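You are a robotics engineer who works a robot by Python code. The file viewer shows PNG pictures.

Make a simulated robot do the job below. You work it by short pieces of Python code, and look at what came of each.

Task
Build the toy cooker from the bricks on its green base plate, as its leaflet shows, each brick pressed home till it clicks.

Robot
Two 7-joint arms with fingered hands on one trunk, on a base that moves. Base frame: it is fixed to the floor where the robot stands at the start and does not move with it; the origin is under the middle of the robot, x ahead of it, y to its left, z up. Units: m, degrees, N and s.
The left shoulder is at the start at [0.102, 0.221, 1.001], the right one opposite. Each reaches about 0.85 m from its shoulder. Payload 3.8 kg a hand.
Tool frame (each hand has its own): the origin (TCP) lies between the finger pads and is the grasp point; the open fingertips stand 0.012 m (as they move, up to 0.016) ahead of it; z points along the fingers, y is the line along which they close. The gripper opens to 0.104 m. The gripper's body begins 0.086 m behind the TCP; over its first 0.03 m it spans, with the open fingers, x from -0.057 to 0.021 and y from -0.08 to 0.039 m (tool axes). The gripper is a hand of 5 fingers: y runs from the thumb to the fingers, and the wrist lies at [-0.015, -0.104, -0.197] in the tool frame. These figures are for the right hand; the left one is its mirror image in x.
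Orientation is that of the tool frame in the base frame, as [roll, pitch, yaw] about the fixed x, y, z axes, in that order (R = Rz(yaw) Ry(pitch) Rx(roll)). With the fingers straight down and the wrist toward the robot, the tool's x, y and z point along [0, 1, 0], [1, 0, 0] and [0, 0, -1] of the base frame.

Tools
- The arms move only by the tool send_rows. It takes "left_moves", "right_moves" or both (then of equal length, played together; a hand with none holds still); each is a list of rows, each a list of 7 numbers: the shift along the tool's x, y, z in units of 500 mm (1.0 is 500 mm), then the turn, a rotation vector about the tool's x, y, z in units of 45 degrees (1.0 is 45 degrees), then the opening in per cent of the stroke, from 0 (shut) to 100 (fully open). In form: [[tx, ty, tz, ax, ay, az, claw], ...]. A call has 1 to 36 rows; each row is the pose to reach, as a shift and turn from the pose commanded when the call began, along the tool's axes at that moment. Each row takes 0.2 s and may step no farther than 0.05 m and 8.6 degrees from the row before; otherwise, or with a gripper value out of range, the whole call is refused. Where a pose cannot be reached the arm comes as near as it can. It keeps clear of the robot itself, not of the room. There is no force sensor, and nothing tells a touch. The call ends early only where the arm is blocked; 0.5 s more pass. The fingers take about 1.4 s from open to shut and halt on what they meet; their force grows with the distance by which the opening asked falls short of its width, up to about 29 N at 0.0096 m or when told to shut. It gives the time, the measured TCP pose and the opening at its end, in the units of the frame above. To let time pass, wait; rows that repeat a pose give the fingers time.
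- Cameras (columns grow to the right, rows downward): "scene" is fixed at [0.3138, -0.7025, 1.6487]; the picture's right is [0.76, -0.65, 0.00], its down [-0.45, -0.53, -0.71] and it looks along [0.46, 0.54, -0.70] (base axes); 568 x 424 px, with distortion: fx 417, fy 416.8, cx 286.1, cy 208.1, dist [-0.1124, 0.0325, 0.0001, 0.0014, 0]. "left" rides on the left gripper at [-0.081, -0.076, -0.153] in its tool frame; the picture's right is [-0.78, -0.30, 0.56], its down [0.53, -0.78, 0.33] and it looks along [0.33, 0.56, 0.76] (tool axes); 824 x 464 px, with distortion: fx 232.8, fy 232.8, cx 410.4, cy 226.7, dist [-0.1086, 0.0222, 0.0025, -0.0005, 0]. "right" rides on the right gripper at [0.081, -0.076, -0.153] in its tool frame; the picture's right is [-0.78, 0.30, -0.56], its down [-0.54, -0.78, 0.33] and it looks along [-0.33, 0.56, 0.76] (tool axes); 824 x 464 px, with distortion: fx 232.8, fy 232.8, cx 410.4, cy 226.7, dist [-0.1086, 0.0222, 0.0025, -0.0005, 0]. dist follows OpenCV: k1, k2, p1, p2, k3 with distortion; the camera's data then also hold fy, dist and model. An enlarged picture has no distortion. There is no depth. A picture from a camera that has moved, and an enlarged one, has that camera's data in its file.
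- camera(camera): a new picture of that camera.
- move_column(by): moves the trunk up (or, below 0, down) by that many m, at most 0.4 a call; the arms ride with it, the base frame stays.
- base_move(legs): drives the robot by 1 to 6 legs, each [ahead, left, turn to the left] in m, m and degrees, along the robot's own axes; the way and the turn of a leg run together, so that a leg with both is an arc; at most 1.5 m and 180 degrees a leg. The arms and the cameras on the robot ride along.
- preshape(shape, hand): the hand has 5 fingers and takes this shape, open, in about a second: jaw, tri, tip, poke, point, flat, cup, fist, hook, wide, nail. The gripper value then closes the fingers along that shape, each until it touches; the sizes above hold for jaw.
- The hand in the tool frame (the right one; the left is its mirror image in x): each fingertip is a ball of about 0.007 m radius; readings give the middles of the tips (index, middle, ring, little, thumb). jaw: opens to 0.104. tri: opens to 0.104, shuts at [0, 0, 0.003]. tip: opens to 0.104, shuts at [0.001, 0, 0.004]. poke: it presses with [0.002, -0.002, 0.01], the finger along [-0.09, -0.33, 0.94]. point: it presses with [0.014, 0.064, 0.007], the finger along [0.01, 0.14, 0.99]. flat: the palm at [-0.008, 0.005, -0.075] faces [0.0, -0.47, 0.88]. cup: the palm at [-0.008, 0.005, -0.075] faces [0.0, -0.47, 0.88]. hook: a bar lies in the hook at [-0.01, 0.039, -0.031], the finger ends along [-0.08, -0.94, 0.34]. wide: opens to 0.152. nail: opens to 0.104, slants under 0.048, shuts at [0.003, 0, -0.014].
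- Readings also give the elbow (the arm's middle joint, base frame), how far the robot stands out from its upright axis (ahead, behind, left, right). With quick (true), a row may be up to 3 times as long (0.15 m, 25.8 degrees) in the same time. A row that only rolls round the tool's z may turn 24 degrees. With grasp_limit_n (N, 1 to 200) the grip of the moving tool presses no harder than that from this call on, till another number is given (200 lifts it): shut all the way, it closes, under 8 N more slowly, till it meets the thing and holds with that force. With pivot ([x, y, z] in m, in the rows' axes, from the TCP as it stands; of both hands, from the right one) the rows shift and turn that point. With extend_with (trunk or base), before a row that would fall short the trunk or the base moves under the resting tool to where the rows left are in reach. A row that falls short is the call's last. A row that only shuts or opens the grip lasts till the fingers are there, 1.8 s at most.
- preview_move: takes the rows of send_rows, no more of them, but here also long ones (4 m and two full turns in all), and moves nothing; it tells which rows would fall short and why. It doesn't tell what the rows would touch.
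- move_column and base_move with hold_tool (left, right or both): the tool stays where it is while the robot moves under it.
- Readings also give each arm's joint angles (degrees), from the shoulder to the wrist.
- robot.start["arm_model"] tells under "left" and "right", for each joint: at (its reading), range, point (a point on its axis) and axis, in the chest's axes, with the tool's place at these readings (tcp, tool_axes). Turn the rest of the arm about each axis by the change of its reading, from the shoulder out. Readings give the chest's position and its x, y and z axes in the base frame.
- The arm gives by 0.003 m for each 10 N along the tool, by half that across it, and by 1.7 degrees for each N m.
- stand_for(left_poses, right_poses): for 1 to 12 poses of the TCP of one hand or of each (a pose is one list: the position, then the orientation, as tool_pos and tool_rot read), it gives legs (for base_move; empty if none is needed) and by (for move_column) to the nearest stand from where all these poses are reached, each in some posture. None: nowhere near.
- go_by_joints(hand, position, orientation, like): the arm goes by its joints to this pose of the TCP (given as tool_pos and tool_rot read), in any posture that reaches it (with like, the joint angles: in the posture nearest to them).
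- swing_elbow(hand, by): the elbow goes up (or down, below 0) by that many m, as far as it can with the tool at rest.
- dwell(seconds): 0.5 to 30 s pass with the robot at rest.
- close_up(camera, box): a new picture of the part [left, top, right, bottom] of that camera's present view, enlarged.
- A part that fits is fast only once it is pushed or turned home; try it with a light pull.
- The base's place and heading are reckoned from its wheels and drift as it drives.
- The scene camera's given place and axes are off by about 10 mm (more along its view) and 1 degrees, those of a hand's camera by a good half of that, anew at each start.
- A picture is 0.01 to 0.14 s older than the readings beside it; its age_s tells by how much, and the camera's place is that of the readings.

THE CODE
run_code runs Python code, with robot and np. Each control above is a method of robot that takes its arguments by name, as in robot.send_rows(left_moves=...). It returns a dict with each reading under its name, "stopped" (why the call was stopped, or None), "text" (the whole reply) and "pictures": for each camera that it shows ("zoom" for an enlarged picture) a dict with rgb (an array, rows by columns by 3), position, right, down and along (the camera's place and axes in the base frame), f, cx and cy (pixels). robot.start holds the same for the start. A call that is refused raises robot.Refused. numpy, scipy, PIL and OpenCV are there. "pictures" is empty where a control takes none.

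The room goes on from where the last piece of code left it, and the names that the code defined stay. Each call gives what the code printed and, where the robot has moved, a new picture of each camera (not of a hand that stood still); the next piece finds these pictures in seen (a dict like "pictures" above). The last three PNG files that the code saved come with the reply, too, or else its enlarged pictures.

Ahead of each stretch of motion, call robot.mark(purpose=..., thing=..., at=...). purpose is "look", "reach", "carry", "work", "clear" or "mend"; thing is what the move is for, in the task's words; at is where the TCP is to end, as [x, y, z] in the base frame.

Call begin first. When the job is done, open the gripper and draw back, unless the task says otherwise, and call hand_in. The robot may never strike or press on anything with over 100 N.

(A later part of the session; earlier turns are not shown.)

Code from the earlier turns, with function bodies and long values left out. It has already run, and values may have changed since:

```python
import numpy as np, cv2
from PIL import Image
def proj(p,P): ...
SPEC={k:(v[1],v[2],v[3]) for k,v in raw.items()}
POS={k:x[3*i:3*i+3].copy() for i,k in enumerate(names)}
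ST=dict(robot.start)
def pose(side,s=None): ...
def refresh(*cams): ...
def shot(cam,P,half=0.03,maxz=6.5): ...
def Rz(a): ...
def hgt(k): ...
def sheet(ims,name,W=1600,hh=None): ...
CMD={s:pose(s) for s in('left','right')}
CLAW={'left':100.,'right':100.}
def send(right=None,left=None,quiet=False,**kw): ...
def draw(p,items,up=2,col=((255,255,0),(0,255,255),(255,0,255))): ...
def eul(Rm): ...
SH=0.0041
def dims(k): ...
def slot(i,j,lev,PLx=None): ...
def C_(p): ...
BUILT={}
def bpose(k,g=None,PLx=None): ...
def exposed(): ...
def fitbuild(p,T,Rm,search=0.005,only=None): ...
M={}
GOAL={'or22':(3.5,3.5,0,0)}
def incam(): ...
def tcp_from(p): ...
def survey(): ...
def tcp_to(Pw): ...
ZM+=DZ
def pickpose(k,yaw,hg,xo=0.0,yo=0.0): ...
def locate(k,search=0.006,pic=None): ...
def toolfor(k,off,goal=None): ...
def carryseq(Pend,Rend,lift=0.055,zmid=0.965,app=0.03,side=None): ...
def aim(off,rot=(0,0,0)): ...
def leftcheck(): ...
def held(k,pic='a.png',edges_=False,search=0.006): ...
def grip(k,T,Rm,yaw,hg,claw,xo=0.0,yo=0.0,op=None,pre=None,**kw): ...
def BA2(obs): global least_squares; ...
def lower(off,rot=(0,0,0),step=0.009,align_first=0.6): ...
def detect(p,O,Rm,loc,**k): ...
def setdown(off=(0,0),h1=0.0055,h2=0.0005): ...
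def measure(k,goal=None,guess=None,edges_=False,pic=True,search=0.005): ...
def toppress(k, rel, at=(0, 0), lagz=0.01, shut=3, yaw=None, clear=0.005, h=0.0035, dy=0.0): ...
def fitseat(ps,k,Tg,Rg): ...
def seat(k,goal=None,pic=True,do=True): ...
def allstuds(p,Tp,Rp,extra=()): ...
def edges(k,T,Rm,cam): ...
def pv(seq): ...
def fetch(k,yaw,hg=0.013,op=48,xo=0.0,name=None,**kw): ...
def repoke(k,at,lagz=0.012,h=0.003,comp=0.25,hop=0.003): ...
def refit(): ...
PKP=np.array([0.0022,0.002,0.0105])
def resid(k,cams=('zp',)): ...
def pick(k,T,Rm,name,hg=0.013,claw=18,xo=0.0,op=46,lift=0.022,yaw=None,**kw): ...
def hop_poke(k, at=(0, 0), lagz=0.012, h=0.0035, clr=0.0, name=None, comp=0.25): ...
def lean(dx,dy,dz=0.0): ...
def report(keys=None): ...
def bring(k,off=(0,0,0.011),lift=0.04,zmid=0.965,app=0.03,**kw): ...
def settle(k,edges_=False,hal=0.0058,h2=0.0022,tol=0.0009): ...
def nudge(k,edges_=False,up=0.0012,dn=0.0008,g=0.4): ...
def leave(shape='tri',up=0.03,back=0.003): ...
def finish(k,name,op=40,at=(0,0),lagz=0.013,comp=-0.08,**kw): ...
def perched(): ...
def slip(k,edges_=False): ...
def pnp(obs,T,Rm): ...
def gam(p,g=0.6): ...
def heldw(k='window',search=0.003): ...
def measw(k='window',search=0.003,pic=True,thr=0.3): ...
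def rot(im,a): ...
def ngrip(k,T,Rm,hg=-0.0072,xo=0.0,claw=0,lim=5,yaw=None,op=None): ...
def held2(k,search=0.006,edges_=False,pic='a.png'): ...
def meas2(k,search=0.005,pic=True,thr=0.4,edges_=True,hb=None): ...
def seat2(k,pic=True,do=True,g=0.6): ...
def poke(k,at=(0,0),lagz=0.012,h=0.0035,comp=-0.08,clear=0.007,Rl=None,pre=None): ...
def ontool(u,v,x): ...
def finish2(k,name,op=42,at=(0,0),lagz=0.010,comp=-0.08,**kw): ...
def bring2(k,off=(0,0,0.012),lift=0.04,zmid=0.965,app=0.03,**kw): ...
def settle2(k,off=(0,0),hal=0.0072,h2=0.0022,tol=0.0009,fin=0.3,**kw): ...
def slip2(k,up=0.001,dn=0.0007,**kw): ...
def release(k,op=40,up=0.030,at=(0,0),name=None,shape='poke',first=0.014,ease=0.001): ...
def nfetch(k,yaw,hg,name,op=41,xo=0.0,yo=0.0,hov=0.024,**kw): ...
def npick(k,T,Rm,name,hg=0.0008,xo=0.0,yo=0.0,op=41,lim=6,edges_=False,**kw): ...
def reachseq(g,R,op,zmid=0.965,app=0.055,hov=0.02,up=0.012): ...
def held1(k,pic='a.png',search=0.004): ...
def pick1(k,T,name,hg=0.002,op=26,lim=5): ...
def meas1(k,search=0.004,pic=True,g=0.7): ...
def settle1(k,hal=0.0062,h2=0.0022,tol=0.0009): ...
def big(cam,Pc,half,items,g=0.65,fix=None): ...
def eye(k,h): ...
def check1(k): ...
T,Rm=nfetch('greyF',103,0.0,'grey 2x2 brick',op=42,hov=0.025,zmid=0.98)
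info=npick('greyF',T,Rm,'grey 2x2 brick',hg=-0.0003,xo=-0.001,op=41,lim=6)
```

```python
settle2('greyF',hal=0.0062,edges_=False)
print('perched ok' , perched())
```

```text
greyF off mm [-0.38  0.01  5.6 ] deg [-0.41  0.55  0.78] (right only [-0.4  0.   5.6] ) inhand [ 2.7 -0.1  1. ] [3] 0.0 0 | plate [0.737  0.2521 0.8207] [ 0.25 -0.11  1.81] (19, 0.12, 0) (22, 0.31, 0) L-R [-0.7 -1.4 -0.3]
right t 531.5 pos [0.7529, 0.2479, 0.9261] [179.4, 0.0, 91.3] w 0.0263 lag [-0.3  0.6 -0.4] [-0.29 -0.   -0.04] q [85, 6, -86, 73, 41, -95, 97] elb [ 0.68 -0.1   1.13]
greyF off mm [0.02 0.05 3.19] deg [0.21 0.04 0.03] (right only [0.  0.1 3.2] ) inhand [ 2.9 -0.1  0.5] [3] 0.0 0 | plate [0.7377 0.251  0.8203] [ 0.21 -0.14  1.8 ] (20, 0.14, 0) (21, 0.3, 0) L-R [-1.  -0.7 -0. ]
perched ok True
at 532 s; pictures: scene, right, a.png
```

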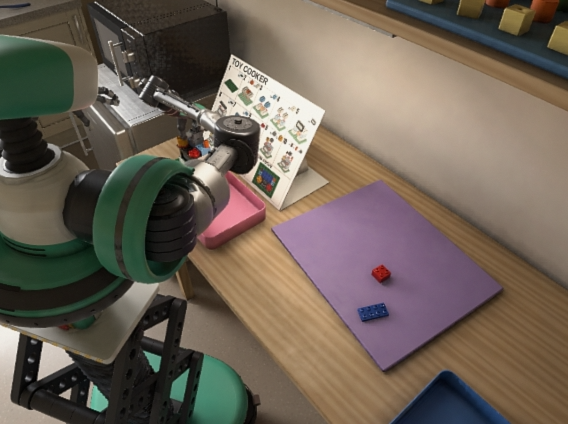

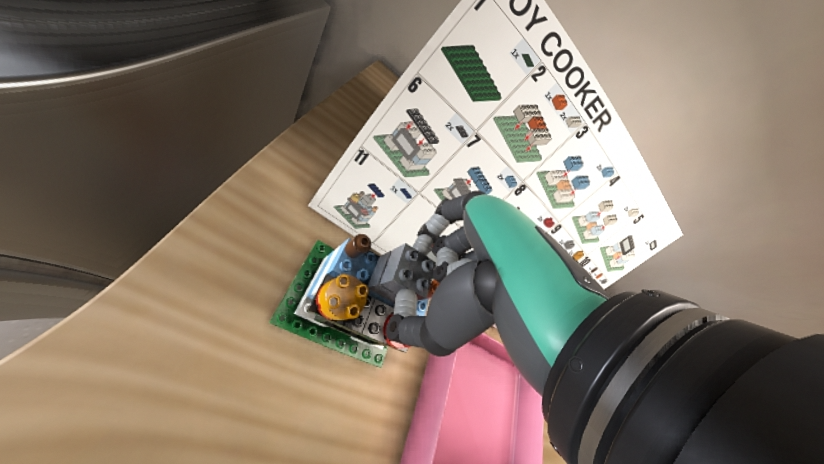

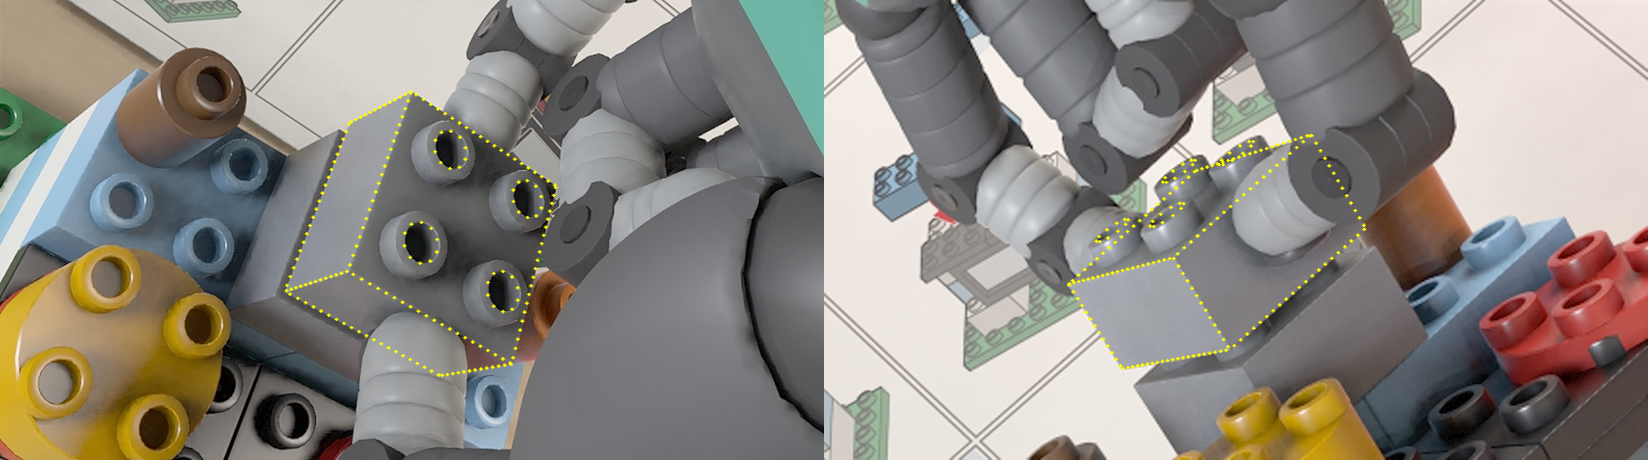

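```python
finish2('greyF','grey 2x2 brick',up=0.04,op=40,lagz=0.0105,ease=0.001)
```

```text
right t 533.8 pos [0.7501, 0.2473, 0.966] [-179.7, 0.0, 91.3] w 0.0414 lag [-1.  -0.6 -2.1] [-0.01  0.3  -0.04] q [87, 6, -82, 74, 43, -99, 95] elb [ 0.68 -0.1   1.15]
greyF SEAT off mm [ 0.08 -0.07  2.91] deg [0.25 0.14 0.24] [2, 2] 150 tcp-slot [-2.3 -2.7 44.1] plate [0.7386 0.2505 0.8192] [ 0.23 -0.08  1.97] (24, 0.14, 0) (23, 0.31, 0) L-R [-1.8 -0.1  1.1]
right t 536.6 pos [0.7535, 0.2486, 0.9518] [179.6, -0.4, 91.1] w 0.0 lag [ 1.2 -0.   8.5] [ 0.41 -0.39 -0.24] q [87, 6, -84, 73, 43, -96, 96] elb [ 0.68 -0.1   1.14]
[0.0033, -0.0025, 0.0021]
greyF SEAT off mm [ 0.05 -0.12 -0.55] deg [0.25 1.01 0.27] [2, 1] 90 tcp-slot [ 0.7 -2.1 28.6] plate [0.7365 0.2507 0.8198] [ 0.15 -0.02  1.78] (24, 0.17, 0) (23, 0.22, 0) L-R [ 1.4 -0.3  1.1]
at 537 s; pictures: scene, right, a.png
```

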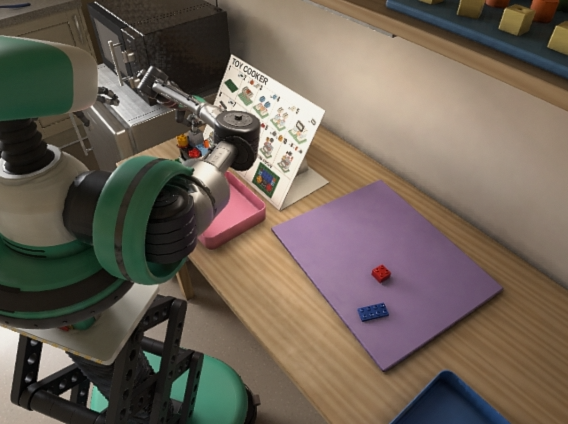

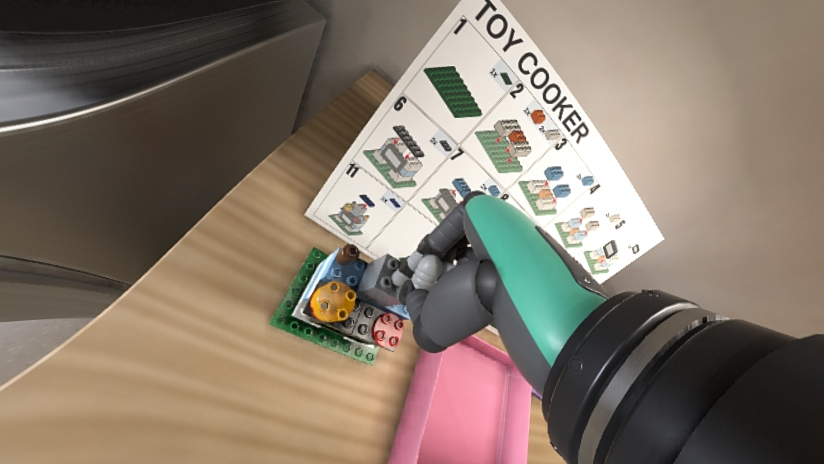

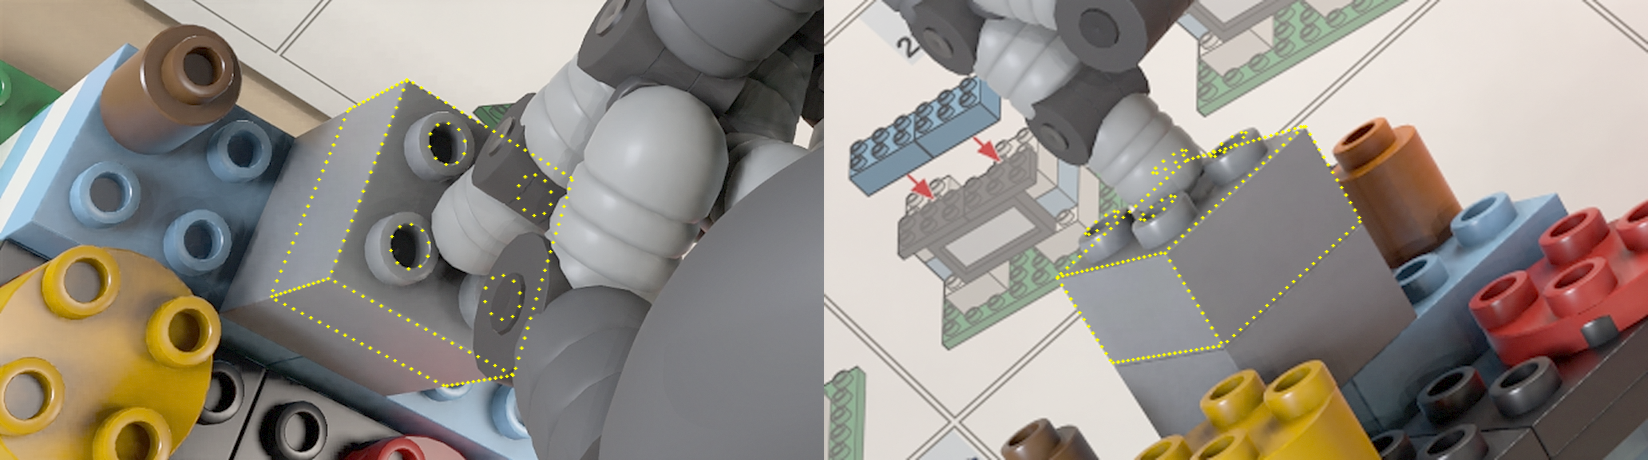

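```python
BUILT['greyF']=GOAL['greyF']
print(check1('brown'))
eye('brown',0)
r=robot.camera(camera='right')
print({k:v for k,v in r.items() if k not in('pictures','text')})
print(r['text'])
```

```text
plate [0.7365 0.2506 0.8198] [0.11 0.01 1.77] (25, 0.19, 0) (25, 0.24, 0) L-R [ 1.5 -0.3  1.1]
brown off mm [-0.02 -0.27 -0.01] deg [-0.95  0.74 -0.  ] inhand [41.7  6.6 48.1] {'ns': [1, 1], 'rs': 0.16, 'ne': 48, 'sd': [0.05, 0.06, 0.06, 0.19, 0.19, 0.1]} | plate [0.7365 0.2506 0.8198] [0.11 0.01 1.77] (25, 0.19, 0) (25, 0.24, 0) L-R [ 1.5 -0.3  1.1]
(array([-2.14938030e-05, -2.69892430e-04, -7.71322459e-06]), array([-0.94700242,  0.7395279 , -0.00250531]))
{'stopped': None, 'taken': ''}
taken
at 537 s; pictures: a.png
```

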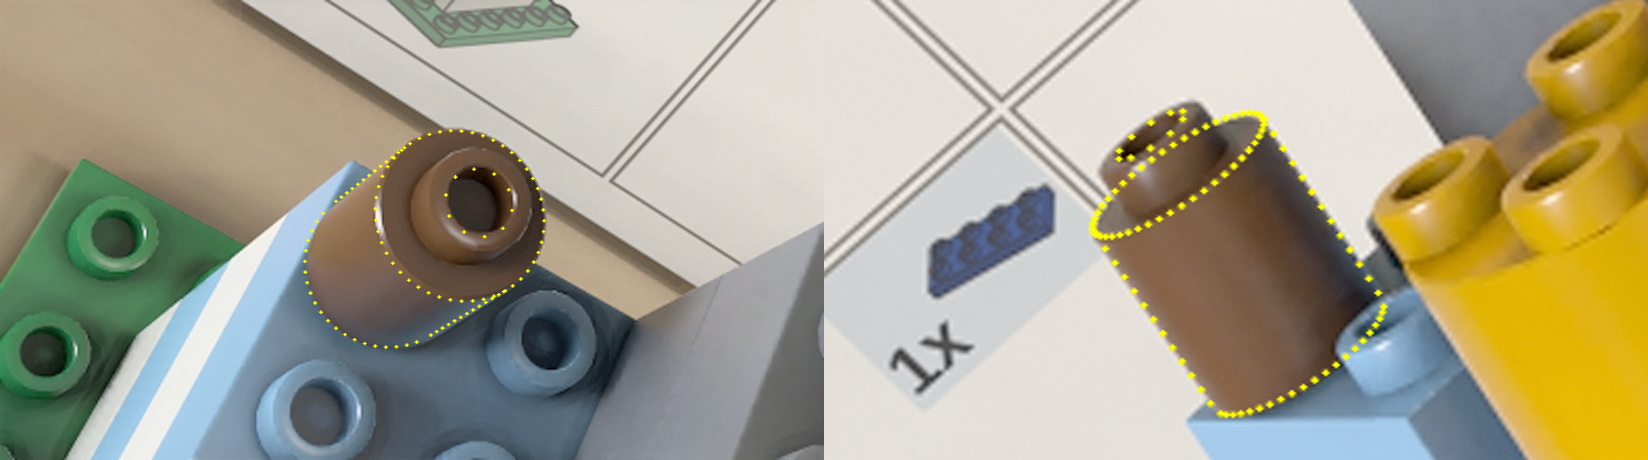

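```python
z=robot.close_up(camera='left',box=[330,130,570,265])
```

```text
at 537 s; pictures: 1855_zoom.png
```

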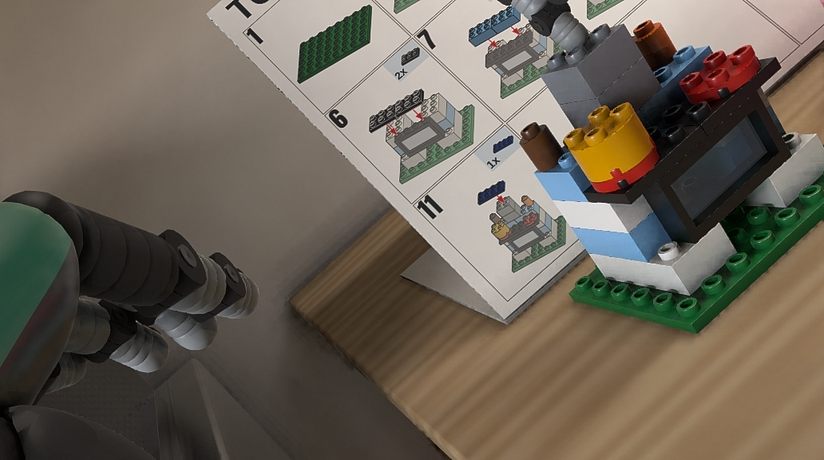

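```python
z=robot.close_up(camera='left',box=[380,40,600,190])
print(SH)
print(ST.keys() if 'ST' in globals() else None)
```

```text
0.0041
dict_keys(['stopped', 'text', 'time', 'left_tool_pos', 'left_tool_rot', 'left_width', 'left_shape', 'left_fingertips', 'left_joint angles', 'left_elbow', 'right_tool_pos', 'right_tool_rot', 'right_width', 'right_shape', 'right_fingertips', 'right_joint angles', 'right_elbow', 'trunk travel left (down, up)', 'robot x, y, heading', 'stands out', 'chest position', 'chest axes', 'pictures', 'arm_model', "left joints allow a turn about the tool's z of", "right joints allow a turn about the tool's z of"])
at 537 s; pictures: 1856_zoom.png
```

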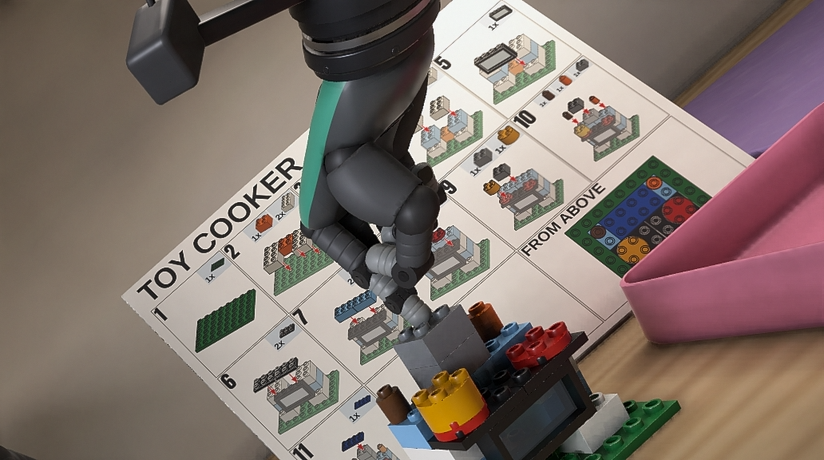

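```python
print(ST['right_fingertips'], PKP)
Pu,Ru=M['unload'];c=CLAW['right']
Tg,Rg=bpose('brown',GOAL['brown'],(M['Tp'],M['Rp']))
pt=Tg+[0,0,hgt('brown')+SH-0.0007]
top=Pu+(pt-M['lastpt'])
print(Pu,top,M['lastpt'],pt)
robot.mark(purpose='work',thing='brown 1x1 round brick',at=top.tolist())
f=lambda s,z: np.r_[Pu[:2]*(1-s)+top[:2]*s,z]
seq=[(Pu+[0,0,0.001],Ru,c),(f(0.06,Pu[2]+0.009),Ru,c),(f(0.45,Pu[2]+0.011),Ru,c),(f(0.9,Pu[2]+0.002),Ru,c),(f(1,top[2]+0.004),Ru,c)]
pv(seq)
r=send(right=seq)
M['unload']=(top,Ru);M['lastpt']=pt
print(r['right_fingertips'])
check1('brown');eye('brown',0)
```

```text
[[0.0033, -0.0025, 0.0021], [-0.0087, -0.0043, -0.0468], [-0.0249, -0.0071, -0.0552], [-0.0368, -0.0094, -0.0616], [0.0056, -0.004, -0.0409]] [0.0022 0.002  0.0105]
[0.75141691 0.2486069  0.9537636 ] [0.75617624 0.28918095 0.93855106] [0.75446012 0.25061037 0.94085047] [0.75921946 0.29118442 0.92563793]
right t 538.0 pos [0.7571, 0.2897, 0.9402] [-179.7, 0.2, 91.2] w 0.0 lag [ 0.9  0.5 -2.4] [-0.21  0.3  -0.14] q [86, -4, -84, 57, 42, -92, 92] elb [ 0.65 -0.06  1.14]
[[0.0016, -0.0004, 0.0024], [-0.0087, -0.0043, -0.0468], [-0.0249, -0.0071, -0.0552], [-0.0368, -0.0094, -0.0616], [0.006, -0.0027, -0.041]]
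plate [0.7382 0.2502 0.82  ] [ 0.14 -0.09  2.17] (23, 0.14, 0) (26, 0.25, 0) L-R [-0.2  0.1  0.4]
brown off mm [-0.08 -0.5  -0.11] deg [-0.04  1.45 -0.01] inhand [ 1.2  4.2 36.6] {'ns': [1], 'rs': 1.83, 'ne': 44, 'sd': [0.07, 0.11, 0.08, 0.3, 0.22, 0.1]} | plate [0.7382 0.2502 0.8201] [ 0.12 -0.1   2.17] (23, 0.16, 0) (26, 0.25, 0) L-R [-0.2  0.   0.3]
at 538 s; pictures: scene, right, a.png
```

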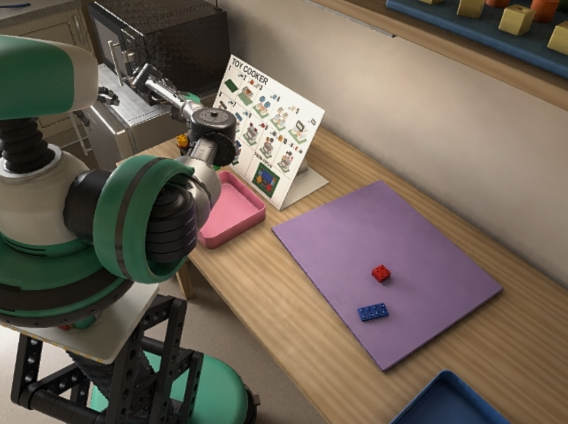

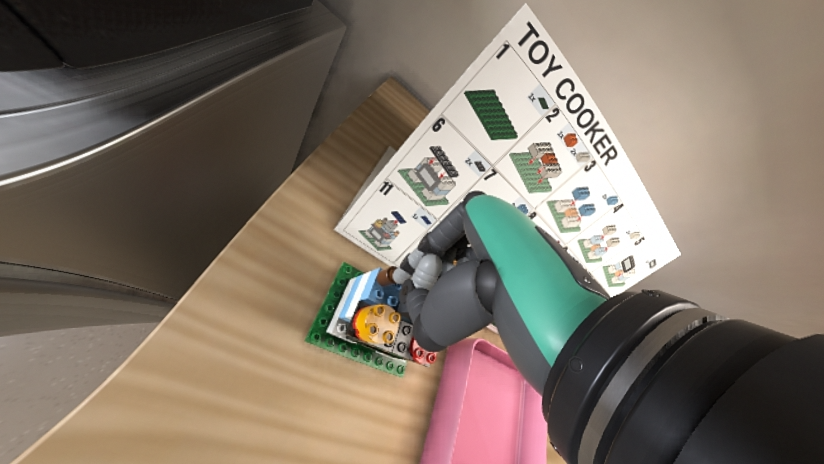

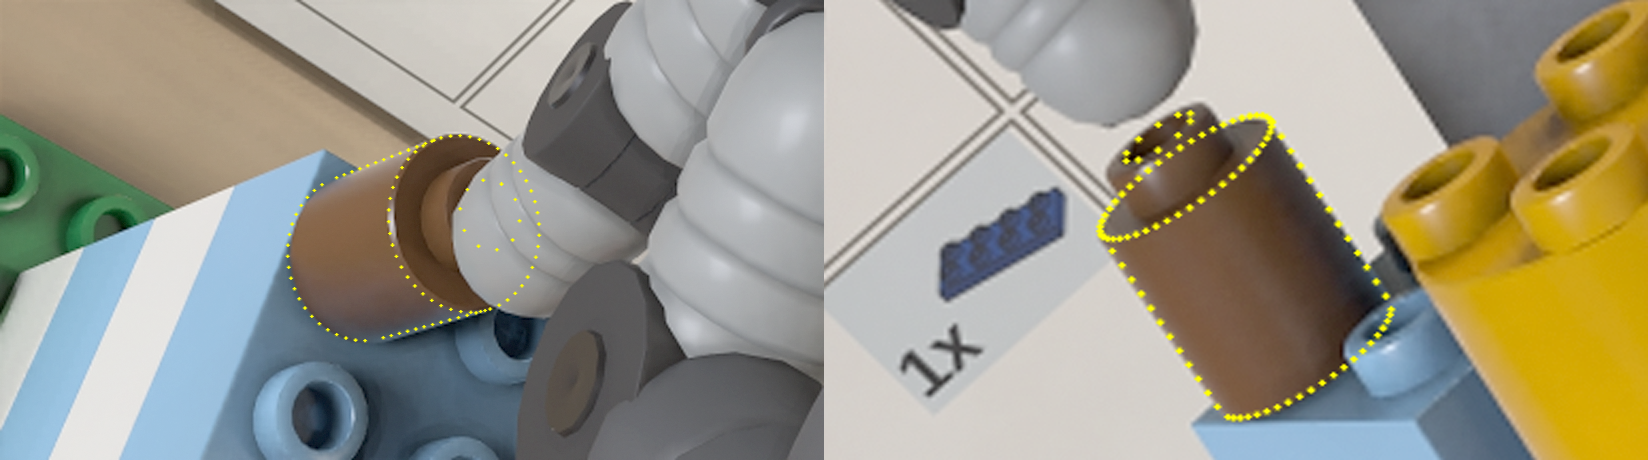

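```python
Tg=M['Tg'];print(Tg,pose('right')[0])
ims=[];Z={}
for cam in('right','left'):
    z=shot(cam,Tg+[0,0,0.026],half=0.016);q=C_(z);Z[cam]=q
    im=z['rgb'].copy()
    P=Tg+[0,0,hgt('brown')+SH+0.009]
    if cam=='left': pass
    uv=proj(q,P[None])[0];rr=0.007*q['f']/np.linalg.norm(P-q['position'])
    cv2.circle(im,tuple(np.round(uv).astype(int)),int(rr),(255,255,0),1,cv2.LINE_AA)
    u2=proj(q,(Tg+[0,0,hgt('brown')+SH])[None])[0];cv2.circle(im,tuple(np.round(u2).astype(int)),3,(0,255,255),-1)
    Pw,Rw=pose('right');Pt=Pw+Rw@np.array(ST['right_fingertips'][0]);u3=proj(q,Pt[None])[0];cv2.circle(im,tuple(np.round(u3).astype(int)),int(rr),(255,0,255),1,cv2.LINE_AA)
    print(cam,uv,rr,u2,u3,q['position'],Pt)
    ims.append(im)
sheet(ims,'a.png',W=1700)
```

```text
[0.76053926 0.29093964 0.90341723] [0.7571 0.2897 0.9402]
right [457.59603019 225.01621503] 70.3584637061664 [409.30517958 241.0091049 ] [453.16552878 254.90080311] [0.68222307 0.37116786 1.09802983] [0.7566542  0.29128263 0.93779656]
left [382.56709858 217.23420491] 38.40170517069386 [411.33159454 260.50375385] [386.33267554 206.93911013] [0.39723827 0.45954204 1.04614017] [0.7566542  0.29128263 0.93779656]
at 538 s; pictures: a.png
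```

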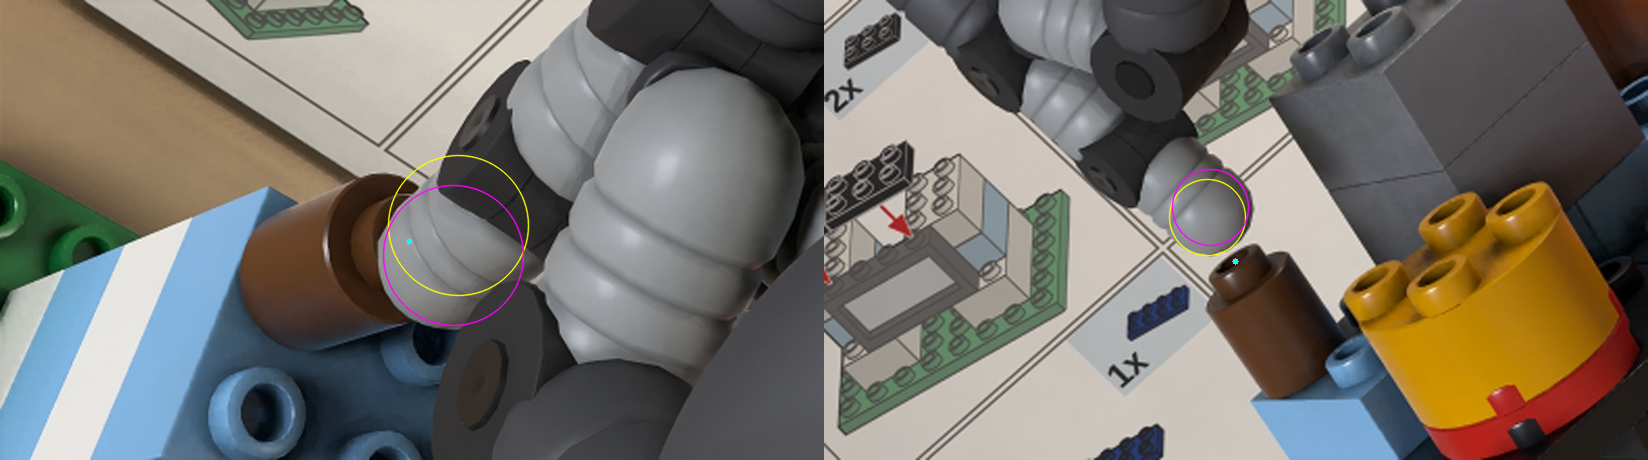

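```python
Pc,Rc=CMD['right'];c=CLAW['right']
xy=Pc[:2]+[0.0028,0.0]
top=np.r_[xy,0.9372]
robot.mark(purpose='work',thing='brown 1x1 round brick',at=top.tolist())
r=send(right=[(np.r_[xy,0.9405],Rc,c),(np.r_[xy,0.9355],Rc,c),(np.r_[xy,0.9320],Rc,c)])
M['unload']=(top+[0,0,0.001],Rc)
print(r['right_fingertips'][0])
check1('brown');eye('brown',0)
```

```text
right t 539.1 pos [0.7624, 0.2896, 0.9364] [179.9, -0.3, 91.3] w 0.0 lag [3.4 0.4 4.4] [ 0.3  -0.09 -0.04] q [86, -4, -84, 56, 41, -91, 92] elb [ 0.65 -0.06  1.14]
[0.0032, -0.0018, 0.0015]
plate [0.7383 0.2525 0.8195] [ 0.13 -0.06  2.12] (24, 0.12, 0) (27, 0.35, 0) L-R [ 0.5 -3.1 -0.8]
brown off mm [ 0.02 -0.39 -0.38] deg [-0.03  0.92 -0.02] inhand [ 1.4 -0.3 33.5] {'ns': [], 'rs': None, 'ne': 48, 'sd': [0.05, 0.08, 0.07, 0.25, 0.18, 0.1]} | plate [0.7383 0.2525 0.8194] [ 0.16 -0.05  2.14] (23, 0.19, 0) (27, 0.34, 0) L-R [ 0.5 -3.  -0.7]
at 539 s; pictures: scene, right, a.png
```

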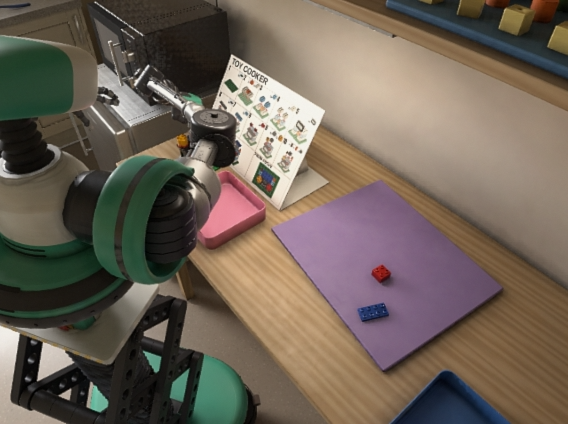

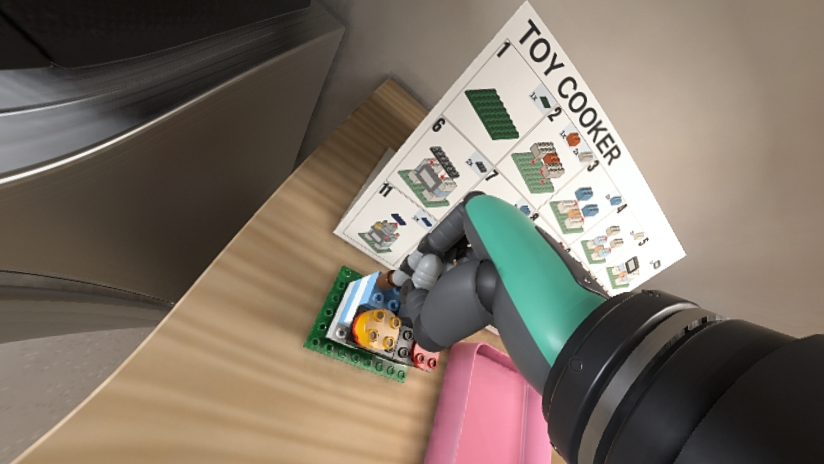

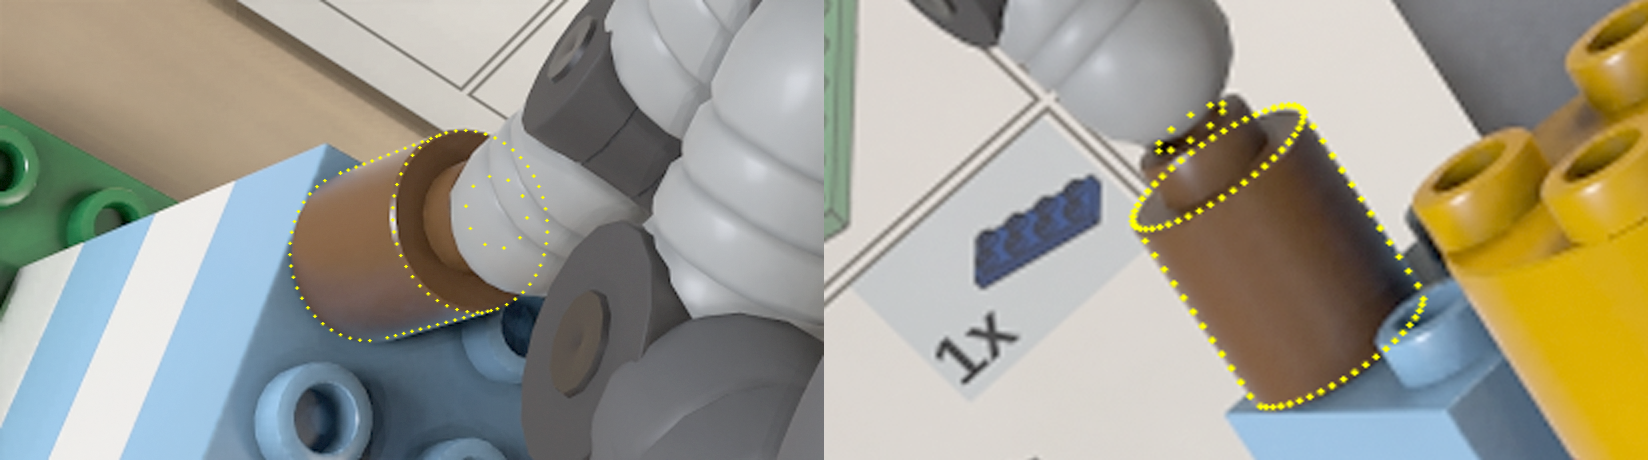

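```python
leave(shape='nail',up=0.04,back=0.001)
seat2('greyF')
report()
print(SPEC['navy'])
```

```text
greyF SEAT off mm [ 0.03  0.08 -0.24] deg [0.03 0.07 0.72] [2, 4] 100 tcp-slot [ 5.7 38.6 54.5] plate [0.7384 0.2521 0.8206] [ 0.07 -0.15  2.02] (21, 0.16, 0) (14, 0.28, 0) L-R [-1.  -1.3  0.4]
plate [0.7384 0.2521 0.8206] [ 0.07 -0.15  2.02] (21, 0.15, 0) (27, 0.34, 0) L-R [-1.3 -1.1  0.4]
zp blueA [[0.1, 0.2], [-0.1, 0.0], [0.0, -0.0]]
zp redB [[0.0, -0.3]]
zp yellow [[0.0, -0.0], [0.0, -0.1], [-0.0, -0.0], [-0.0, 0.1]]
zp greyF [[-0.1, -0.1], [-0.1, -0.0]]
zl blackA [[0.1, -0.2]]
zl blackB [[-0.1, -0.2], [0.1, 0.0]]
zl blueD [[-0.1, -0.1], [0.1, -0.3]]
zl redB [[0.0, -0.0], [-0.0, -0.1], [0.1, -0.1], [0.2, -0.2]]
zl yellow [[-0.1, 0.1], [0.2, -0.2], [-0.0, -0.0], [-0.0, -0.0]]
zl greyF [[-0.3, -0.4], [-0.2, -0.1], [-0.1, 0.1], [-0.2, -0.2]]
(4, 2, 0.3333333333333333)
at 541 s; pictures: scene, right, a.png
```

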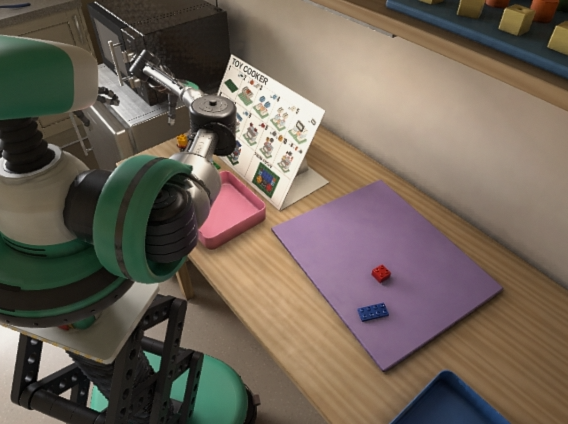

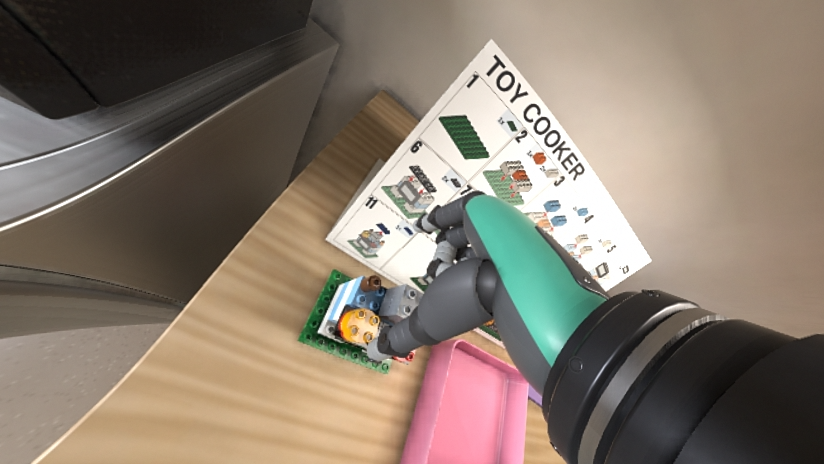

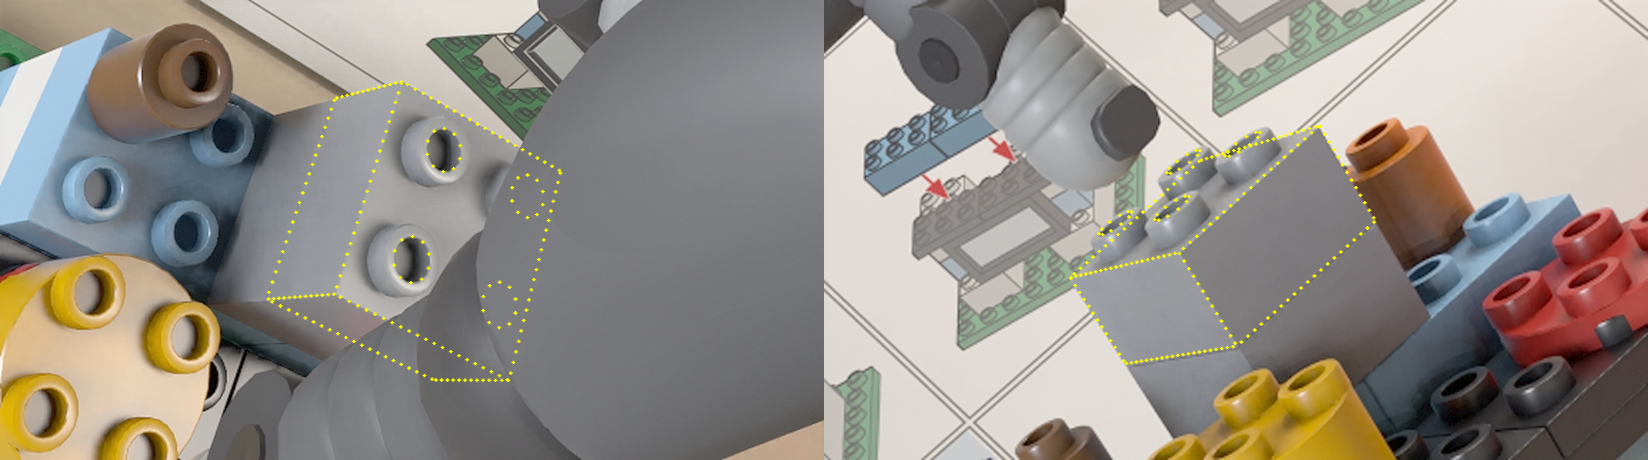

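```python
GOAL['navy']=(3.5,3.5,6,-90)
print(POS['navy'],POS['red22'])
refresh('scene')
T=np.r_[POS['navy'][:2],ZM]
z=shot('scene',T,half=0.06)
Image.fromarray(draw(z,[('navy',T,Rz(POS['navy'][2]))],1)).save('a.png')
g,R=pickpose('navy',POS['navy'][2]%360-180,-0.007,xo=-0.001)
seq=reachseq(g,R,42,hov=0.03,app=0.066,zmid=0.985);print(len(seq),g,eul(R));print(pv(seq))
for s in seq: print(np.round(s[0],3),round(eul(s[1])[2]),round(s[2]))
```

```text
[  0.7634388   -0.45978671 -26.46516524] [  0.85245504  -0.40355651 263.33457044]
21 [ 0.76433401 -0.46023237  0.82486851] [180.     0.   153.53]
None
[0.758 0.266 0.985] 92 76
[0.759 0.224 0.986] 96 69
[0.761 0.182 0.986] 100 63
[0.762 0.14  0.986] 103 58
[0.763 0.099 0.985] 107 52
[0.764 0.057 0.985] 111 46
[0.768 0.015 0.985] 114 42
[ 0.776 -0.026  0.985] 118 42
[ 0.784 -0.067  0.985] 121 42
[ 0.792 -0.108  0.985] 125 42
[ 0.797 -0.149  0.982] 129 42
[ 0.795 -0.19   0.973] 132 42
[ 0.791 -0.23   0.961] 135 42
[ 0.786 -0.27   0.949] 138 42
[ 0.782 -0.309  0.937] 141 42
[ 0.777 -0.349  0.925] 145 42
[ 0.773 -0.389  0.912] 148 42
[ 0.768 -0.429  0.9  ] 151 42
[ 0.764 -0.46   0.877] 154 42
[ 0.764 -0.46   0.86 ] 154 42
[ 0.764 -0.46   0.855] 154 42
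at 541 s; pictures: scene, a.png
```

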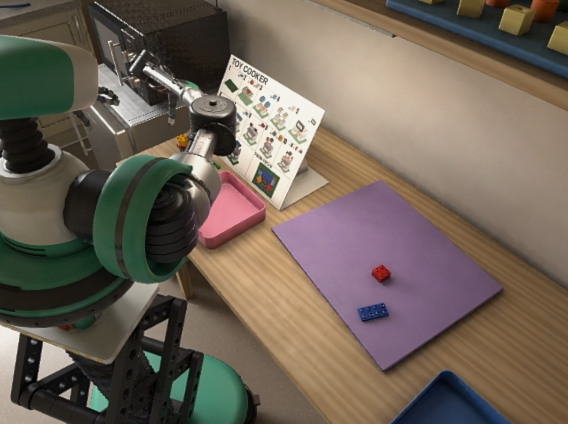

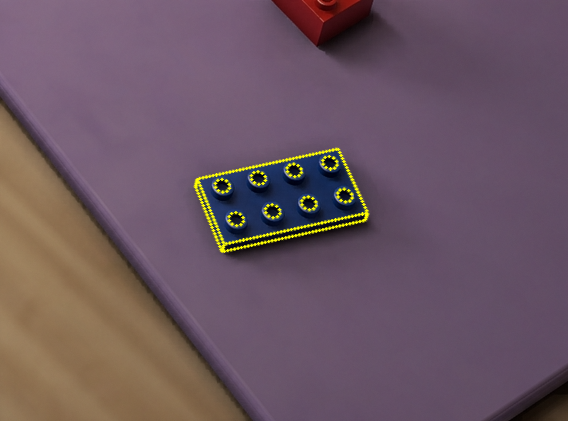

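```python
T,Rm=nfetch('navy',POS['navy'][2]%360-180,-0.007,'navy 2x4 plate',op=42,xo=-0.001,hov=0.026,zmid=0.985)
```

```text
right t 545.7 pos [0.7657, -0.4589, 0.8482] [-179.8, 0.0, 153.6] w 0.0428 lag [ 1.4  1.3 -2.7] [-0.18  0.09  0.07] q [101, 131, -114, 99, 122, -57, -78] elb [ 0.43 -0.55  1.16]
plate by left cam [0.7372 0.251  0.8209] [-0.18 -0.2   2.07] (27, 0.3, 0)
navy at [ 0.7622 -0.4605  0.8311] [  0.04  -0.05 -26.39] vs [  0.7634  -0.4598 -26.4652] [8] 0.07 tcp-cmd [ 1.4  0.2 -3.7]
at 546 s; pictures: scene, right, a.png
```

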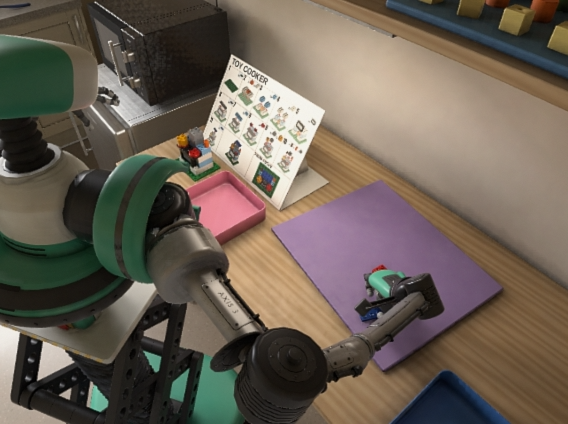

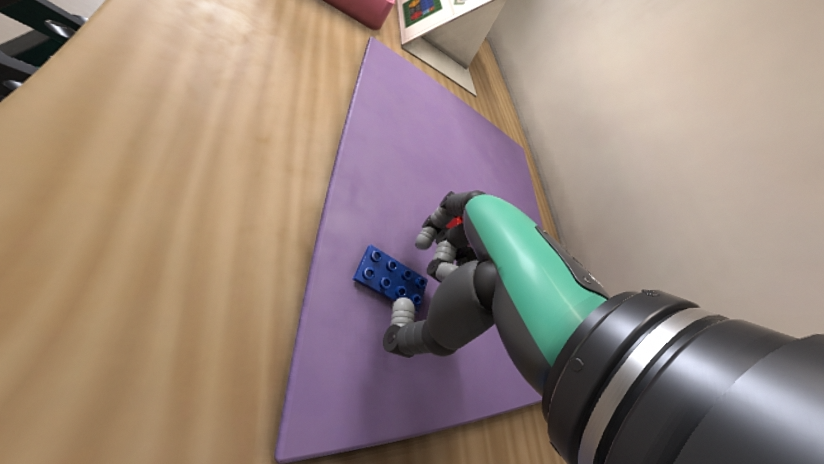

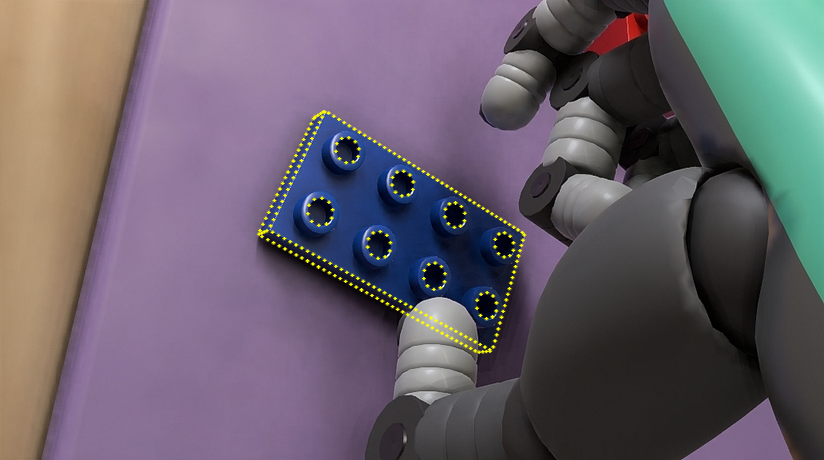

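```python
T,Rm,info=npick('navy',T,Rm,'navy 2x4 plate',hg=-0.0074,xo=-0.001,op=41,lim=5)
print(info,M['slip']*1e3)
P_,R_=toolfor('navy',(0,0,0.013));print(P_,eul(R_))
```

```text
right t 547.9 pos [0.7641, -0.4608, 0.8254] [-179.9, -0.1, 153.5] w 0.0274 lag [ 1.5  0.8 -1.9] [-0.09  0.24 -0.03] q [102, 130, -118, 97, 122, -55, -81] elb [ 0.43 -0.55  1.15]
[[0.0038, 0.0193, -0.0133], [-0.0095, -0.0039, -0.0487], [-0.0244, -0.0067, -0.0567], [-0.0364, -0.0075, -0.0635], [0.0016, -0.0243, -0.0141]]
navy gripped [ 0.7605 -0.4632  0.832 ] [ -0.14   0.13 -24.76] inhand [ 2.1 -1.8 -6. ] [6] 0.09
right t 548.9 pos [0.7632, -0.4624, 0.8509] [-180.0, 0.0, 153.6] w 0.026 lag [ 0.6 -0.8 -0.4] [-0.04  0.1   0.07] q [101, 132, -113, 100, 121, -58, -78] elb [ 0.42 -0.55  1.16]
[0.0018, 0.0189, -0.0132] [0.0022, -0.0232, -0.014]
navy held [ 0.7616 -0.4618  0.8551] [ -0.64  -6.06 -26.07] inhand [ 1.3 -0.4 -4.6] [6] 0.09
{'ns': [6], 'rs': 0.09, 'ne': 0, 'sd': [0.28, 0.12, 0.32, 0.45, 0.39, 0.22]} [-0.83064908  1.31875514  1.48506284]
[0.75488702 0.25190121 0.94956858] [179.67  -6.    91.77]
at 549 s; pictures: scene, right, b.png, a.png
```

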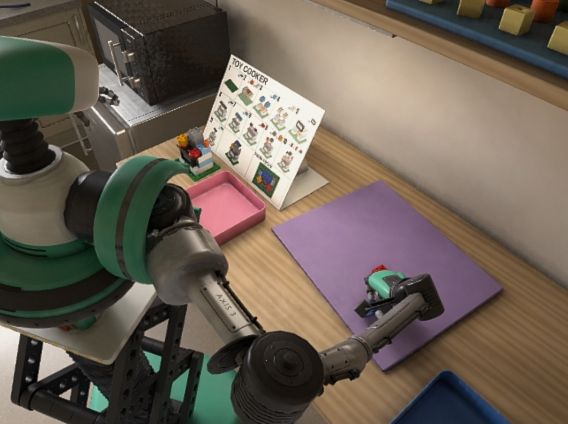

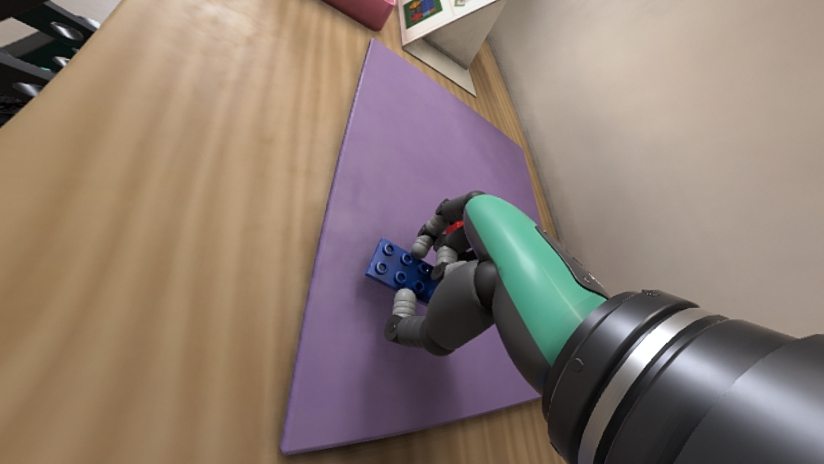

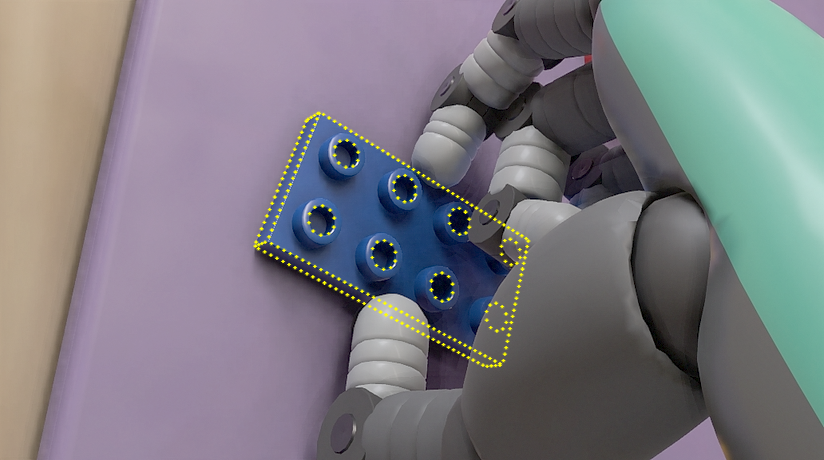

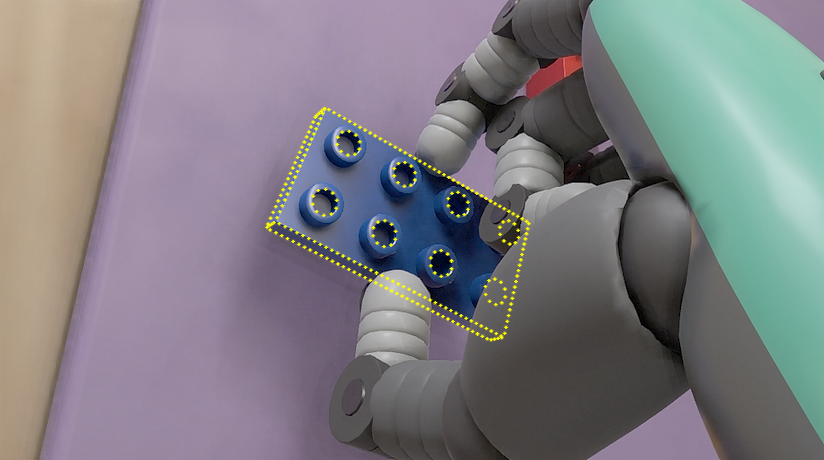

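```python
r=bring2('navy',off=(0,0,0.013),app=0.03,zmid=0.985,edges_=False)
```

```text
[0.7549 0.2519 0.9496] [179.67  -6.    91.77]
right t 553.4 pos [0.7562, 0.2534, 0.9474] [179.8, -5.8, 92.0] w 0.0254 lag [ 1.3  1.5 -2.2] [-0.2   0.13  0.24] q [85, 10, -84, 78, 42, -92, 100] elb [ 0.68 -0.11  1.14]
navy off mm [0.87 0.88 9.22] deg [-16.94   0.04   2.6 ] (right only [1.  0.7 8.9] ) inhand [-1.  -0.7 -2.9] [6, 4] 0.18 0 | plate [0.7375 0.2518 0.8192] [ 0.18 -0.05  2.07] (19, 0.12, 0) (24, 0.29, 0) L-R [-0.4 -0.5  1.8]
at 553 s; pictures: scene, right, a.png
```

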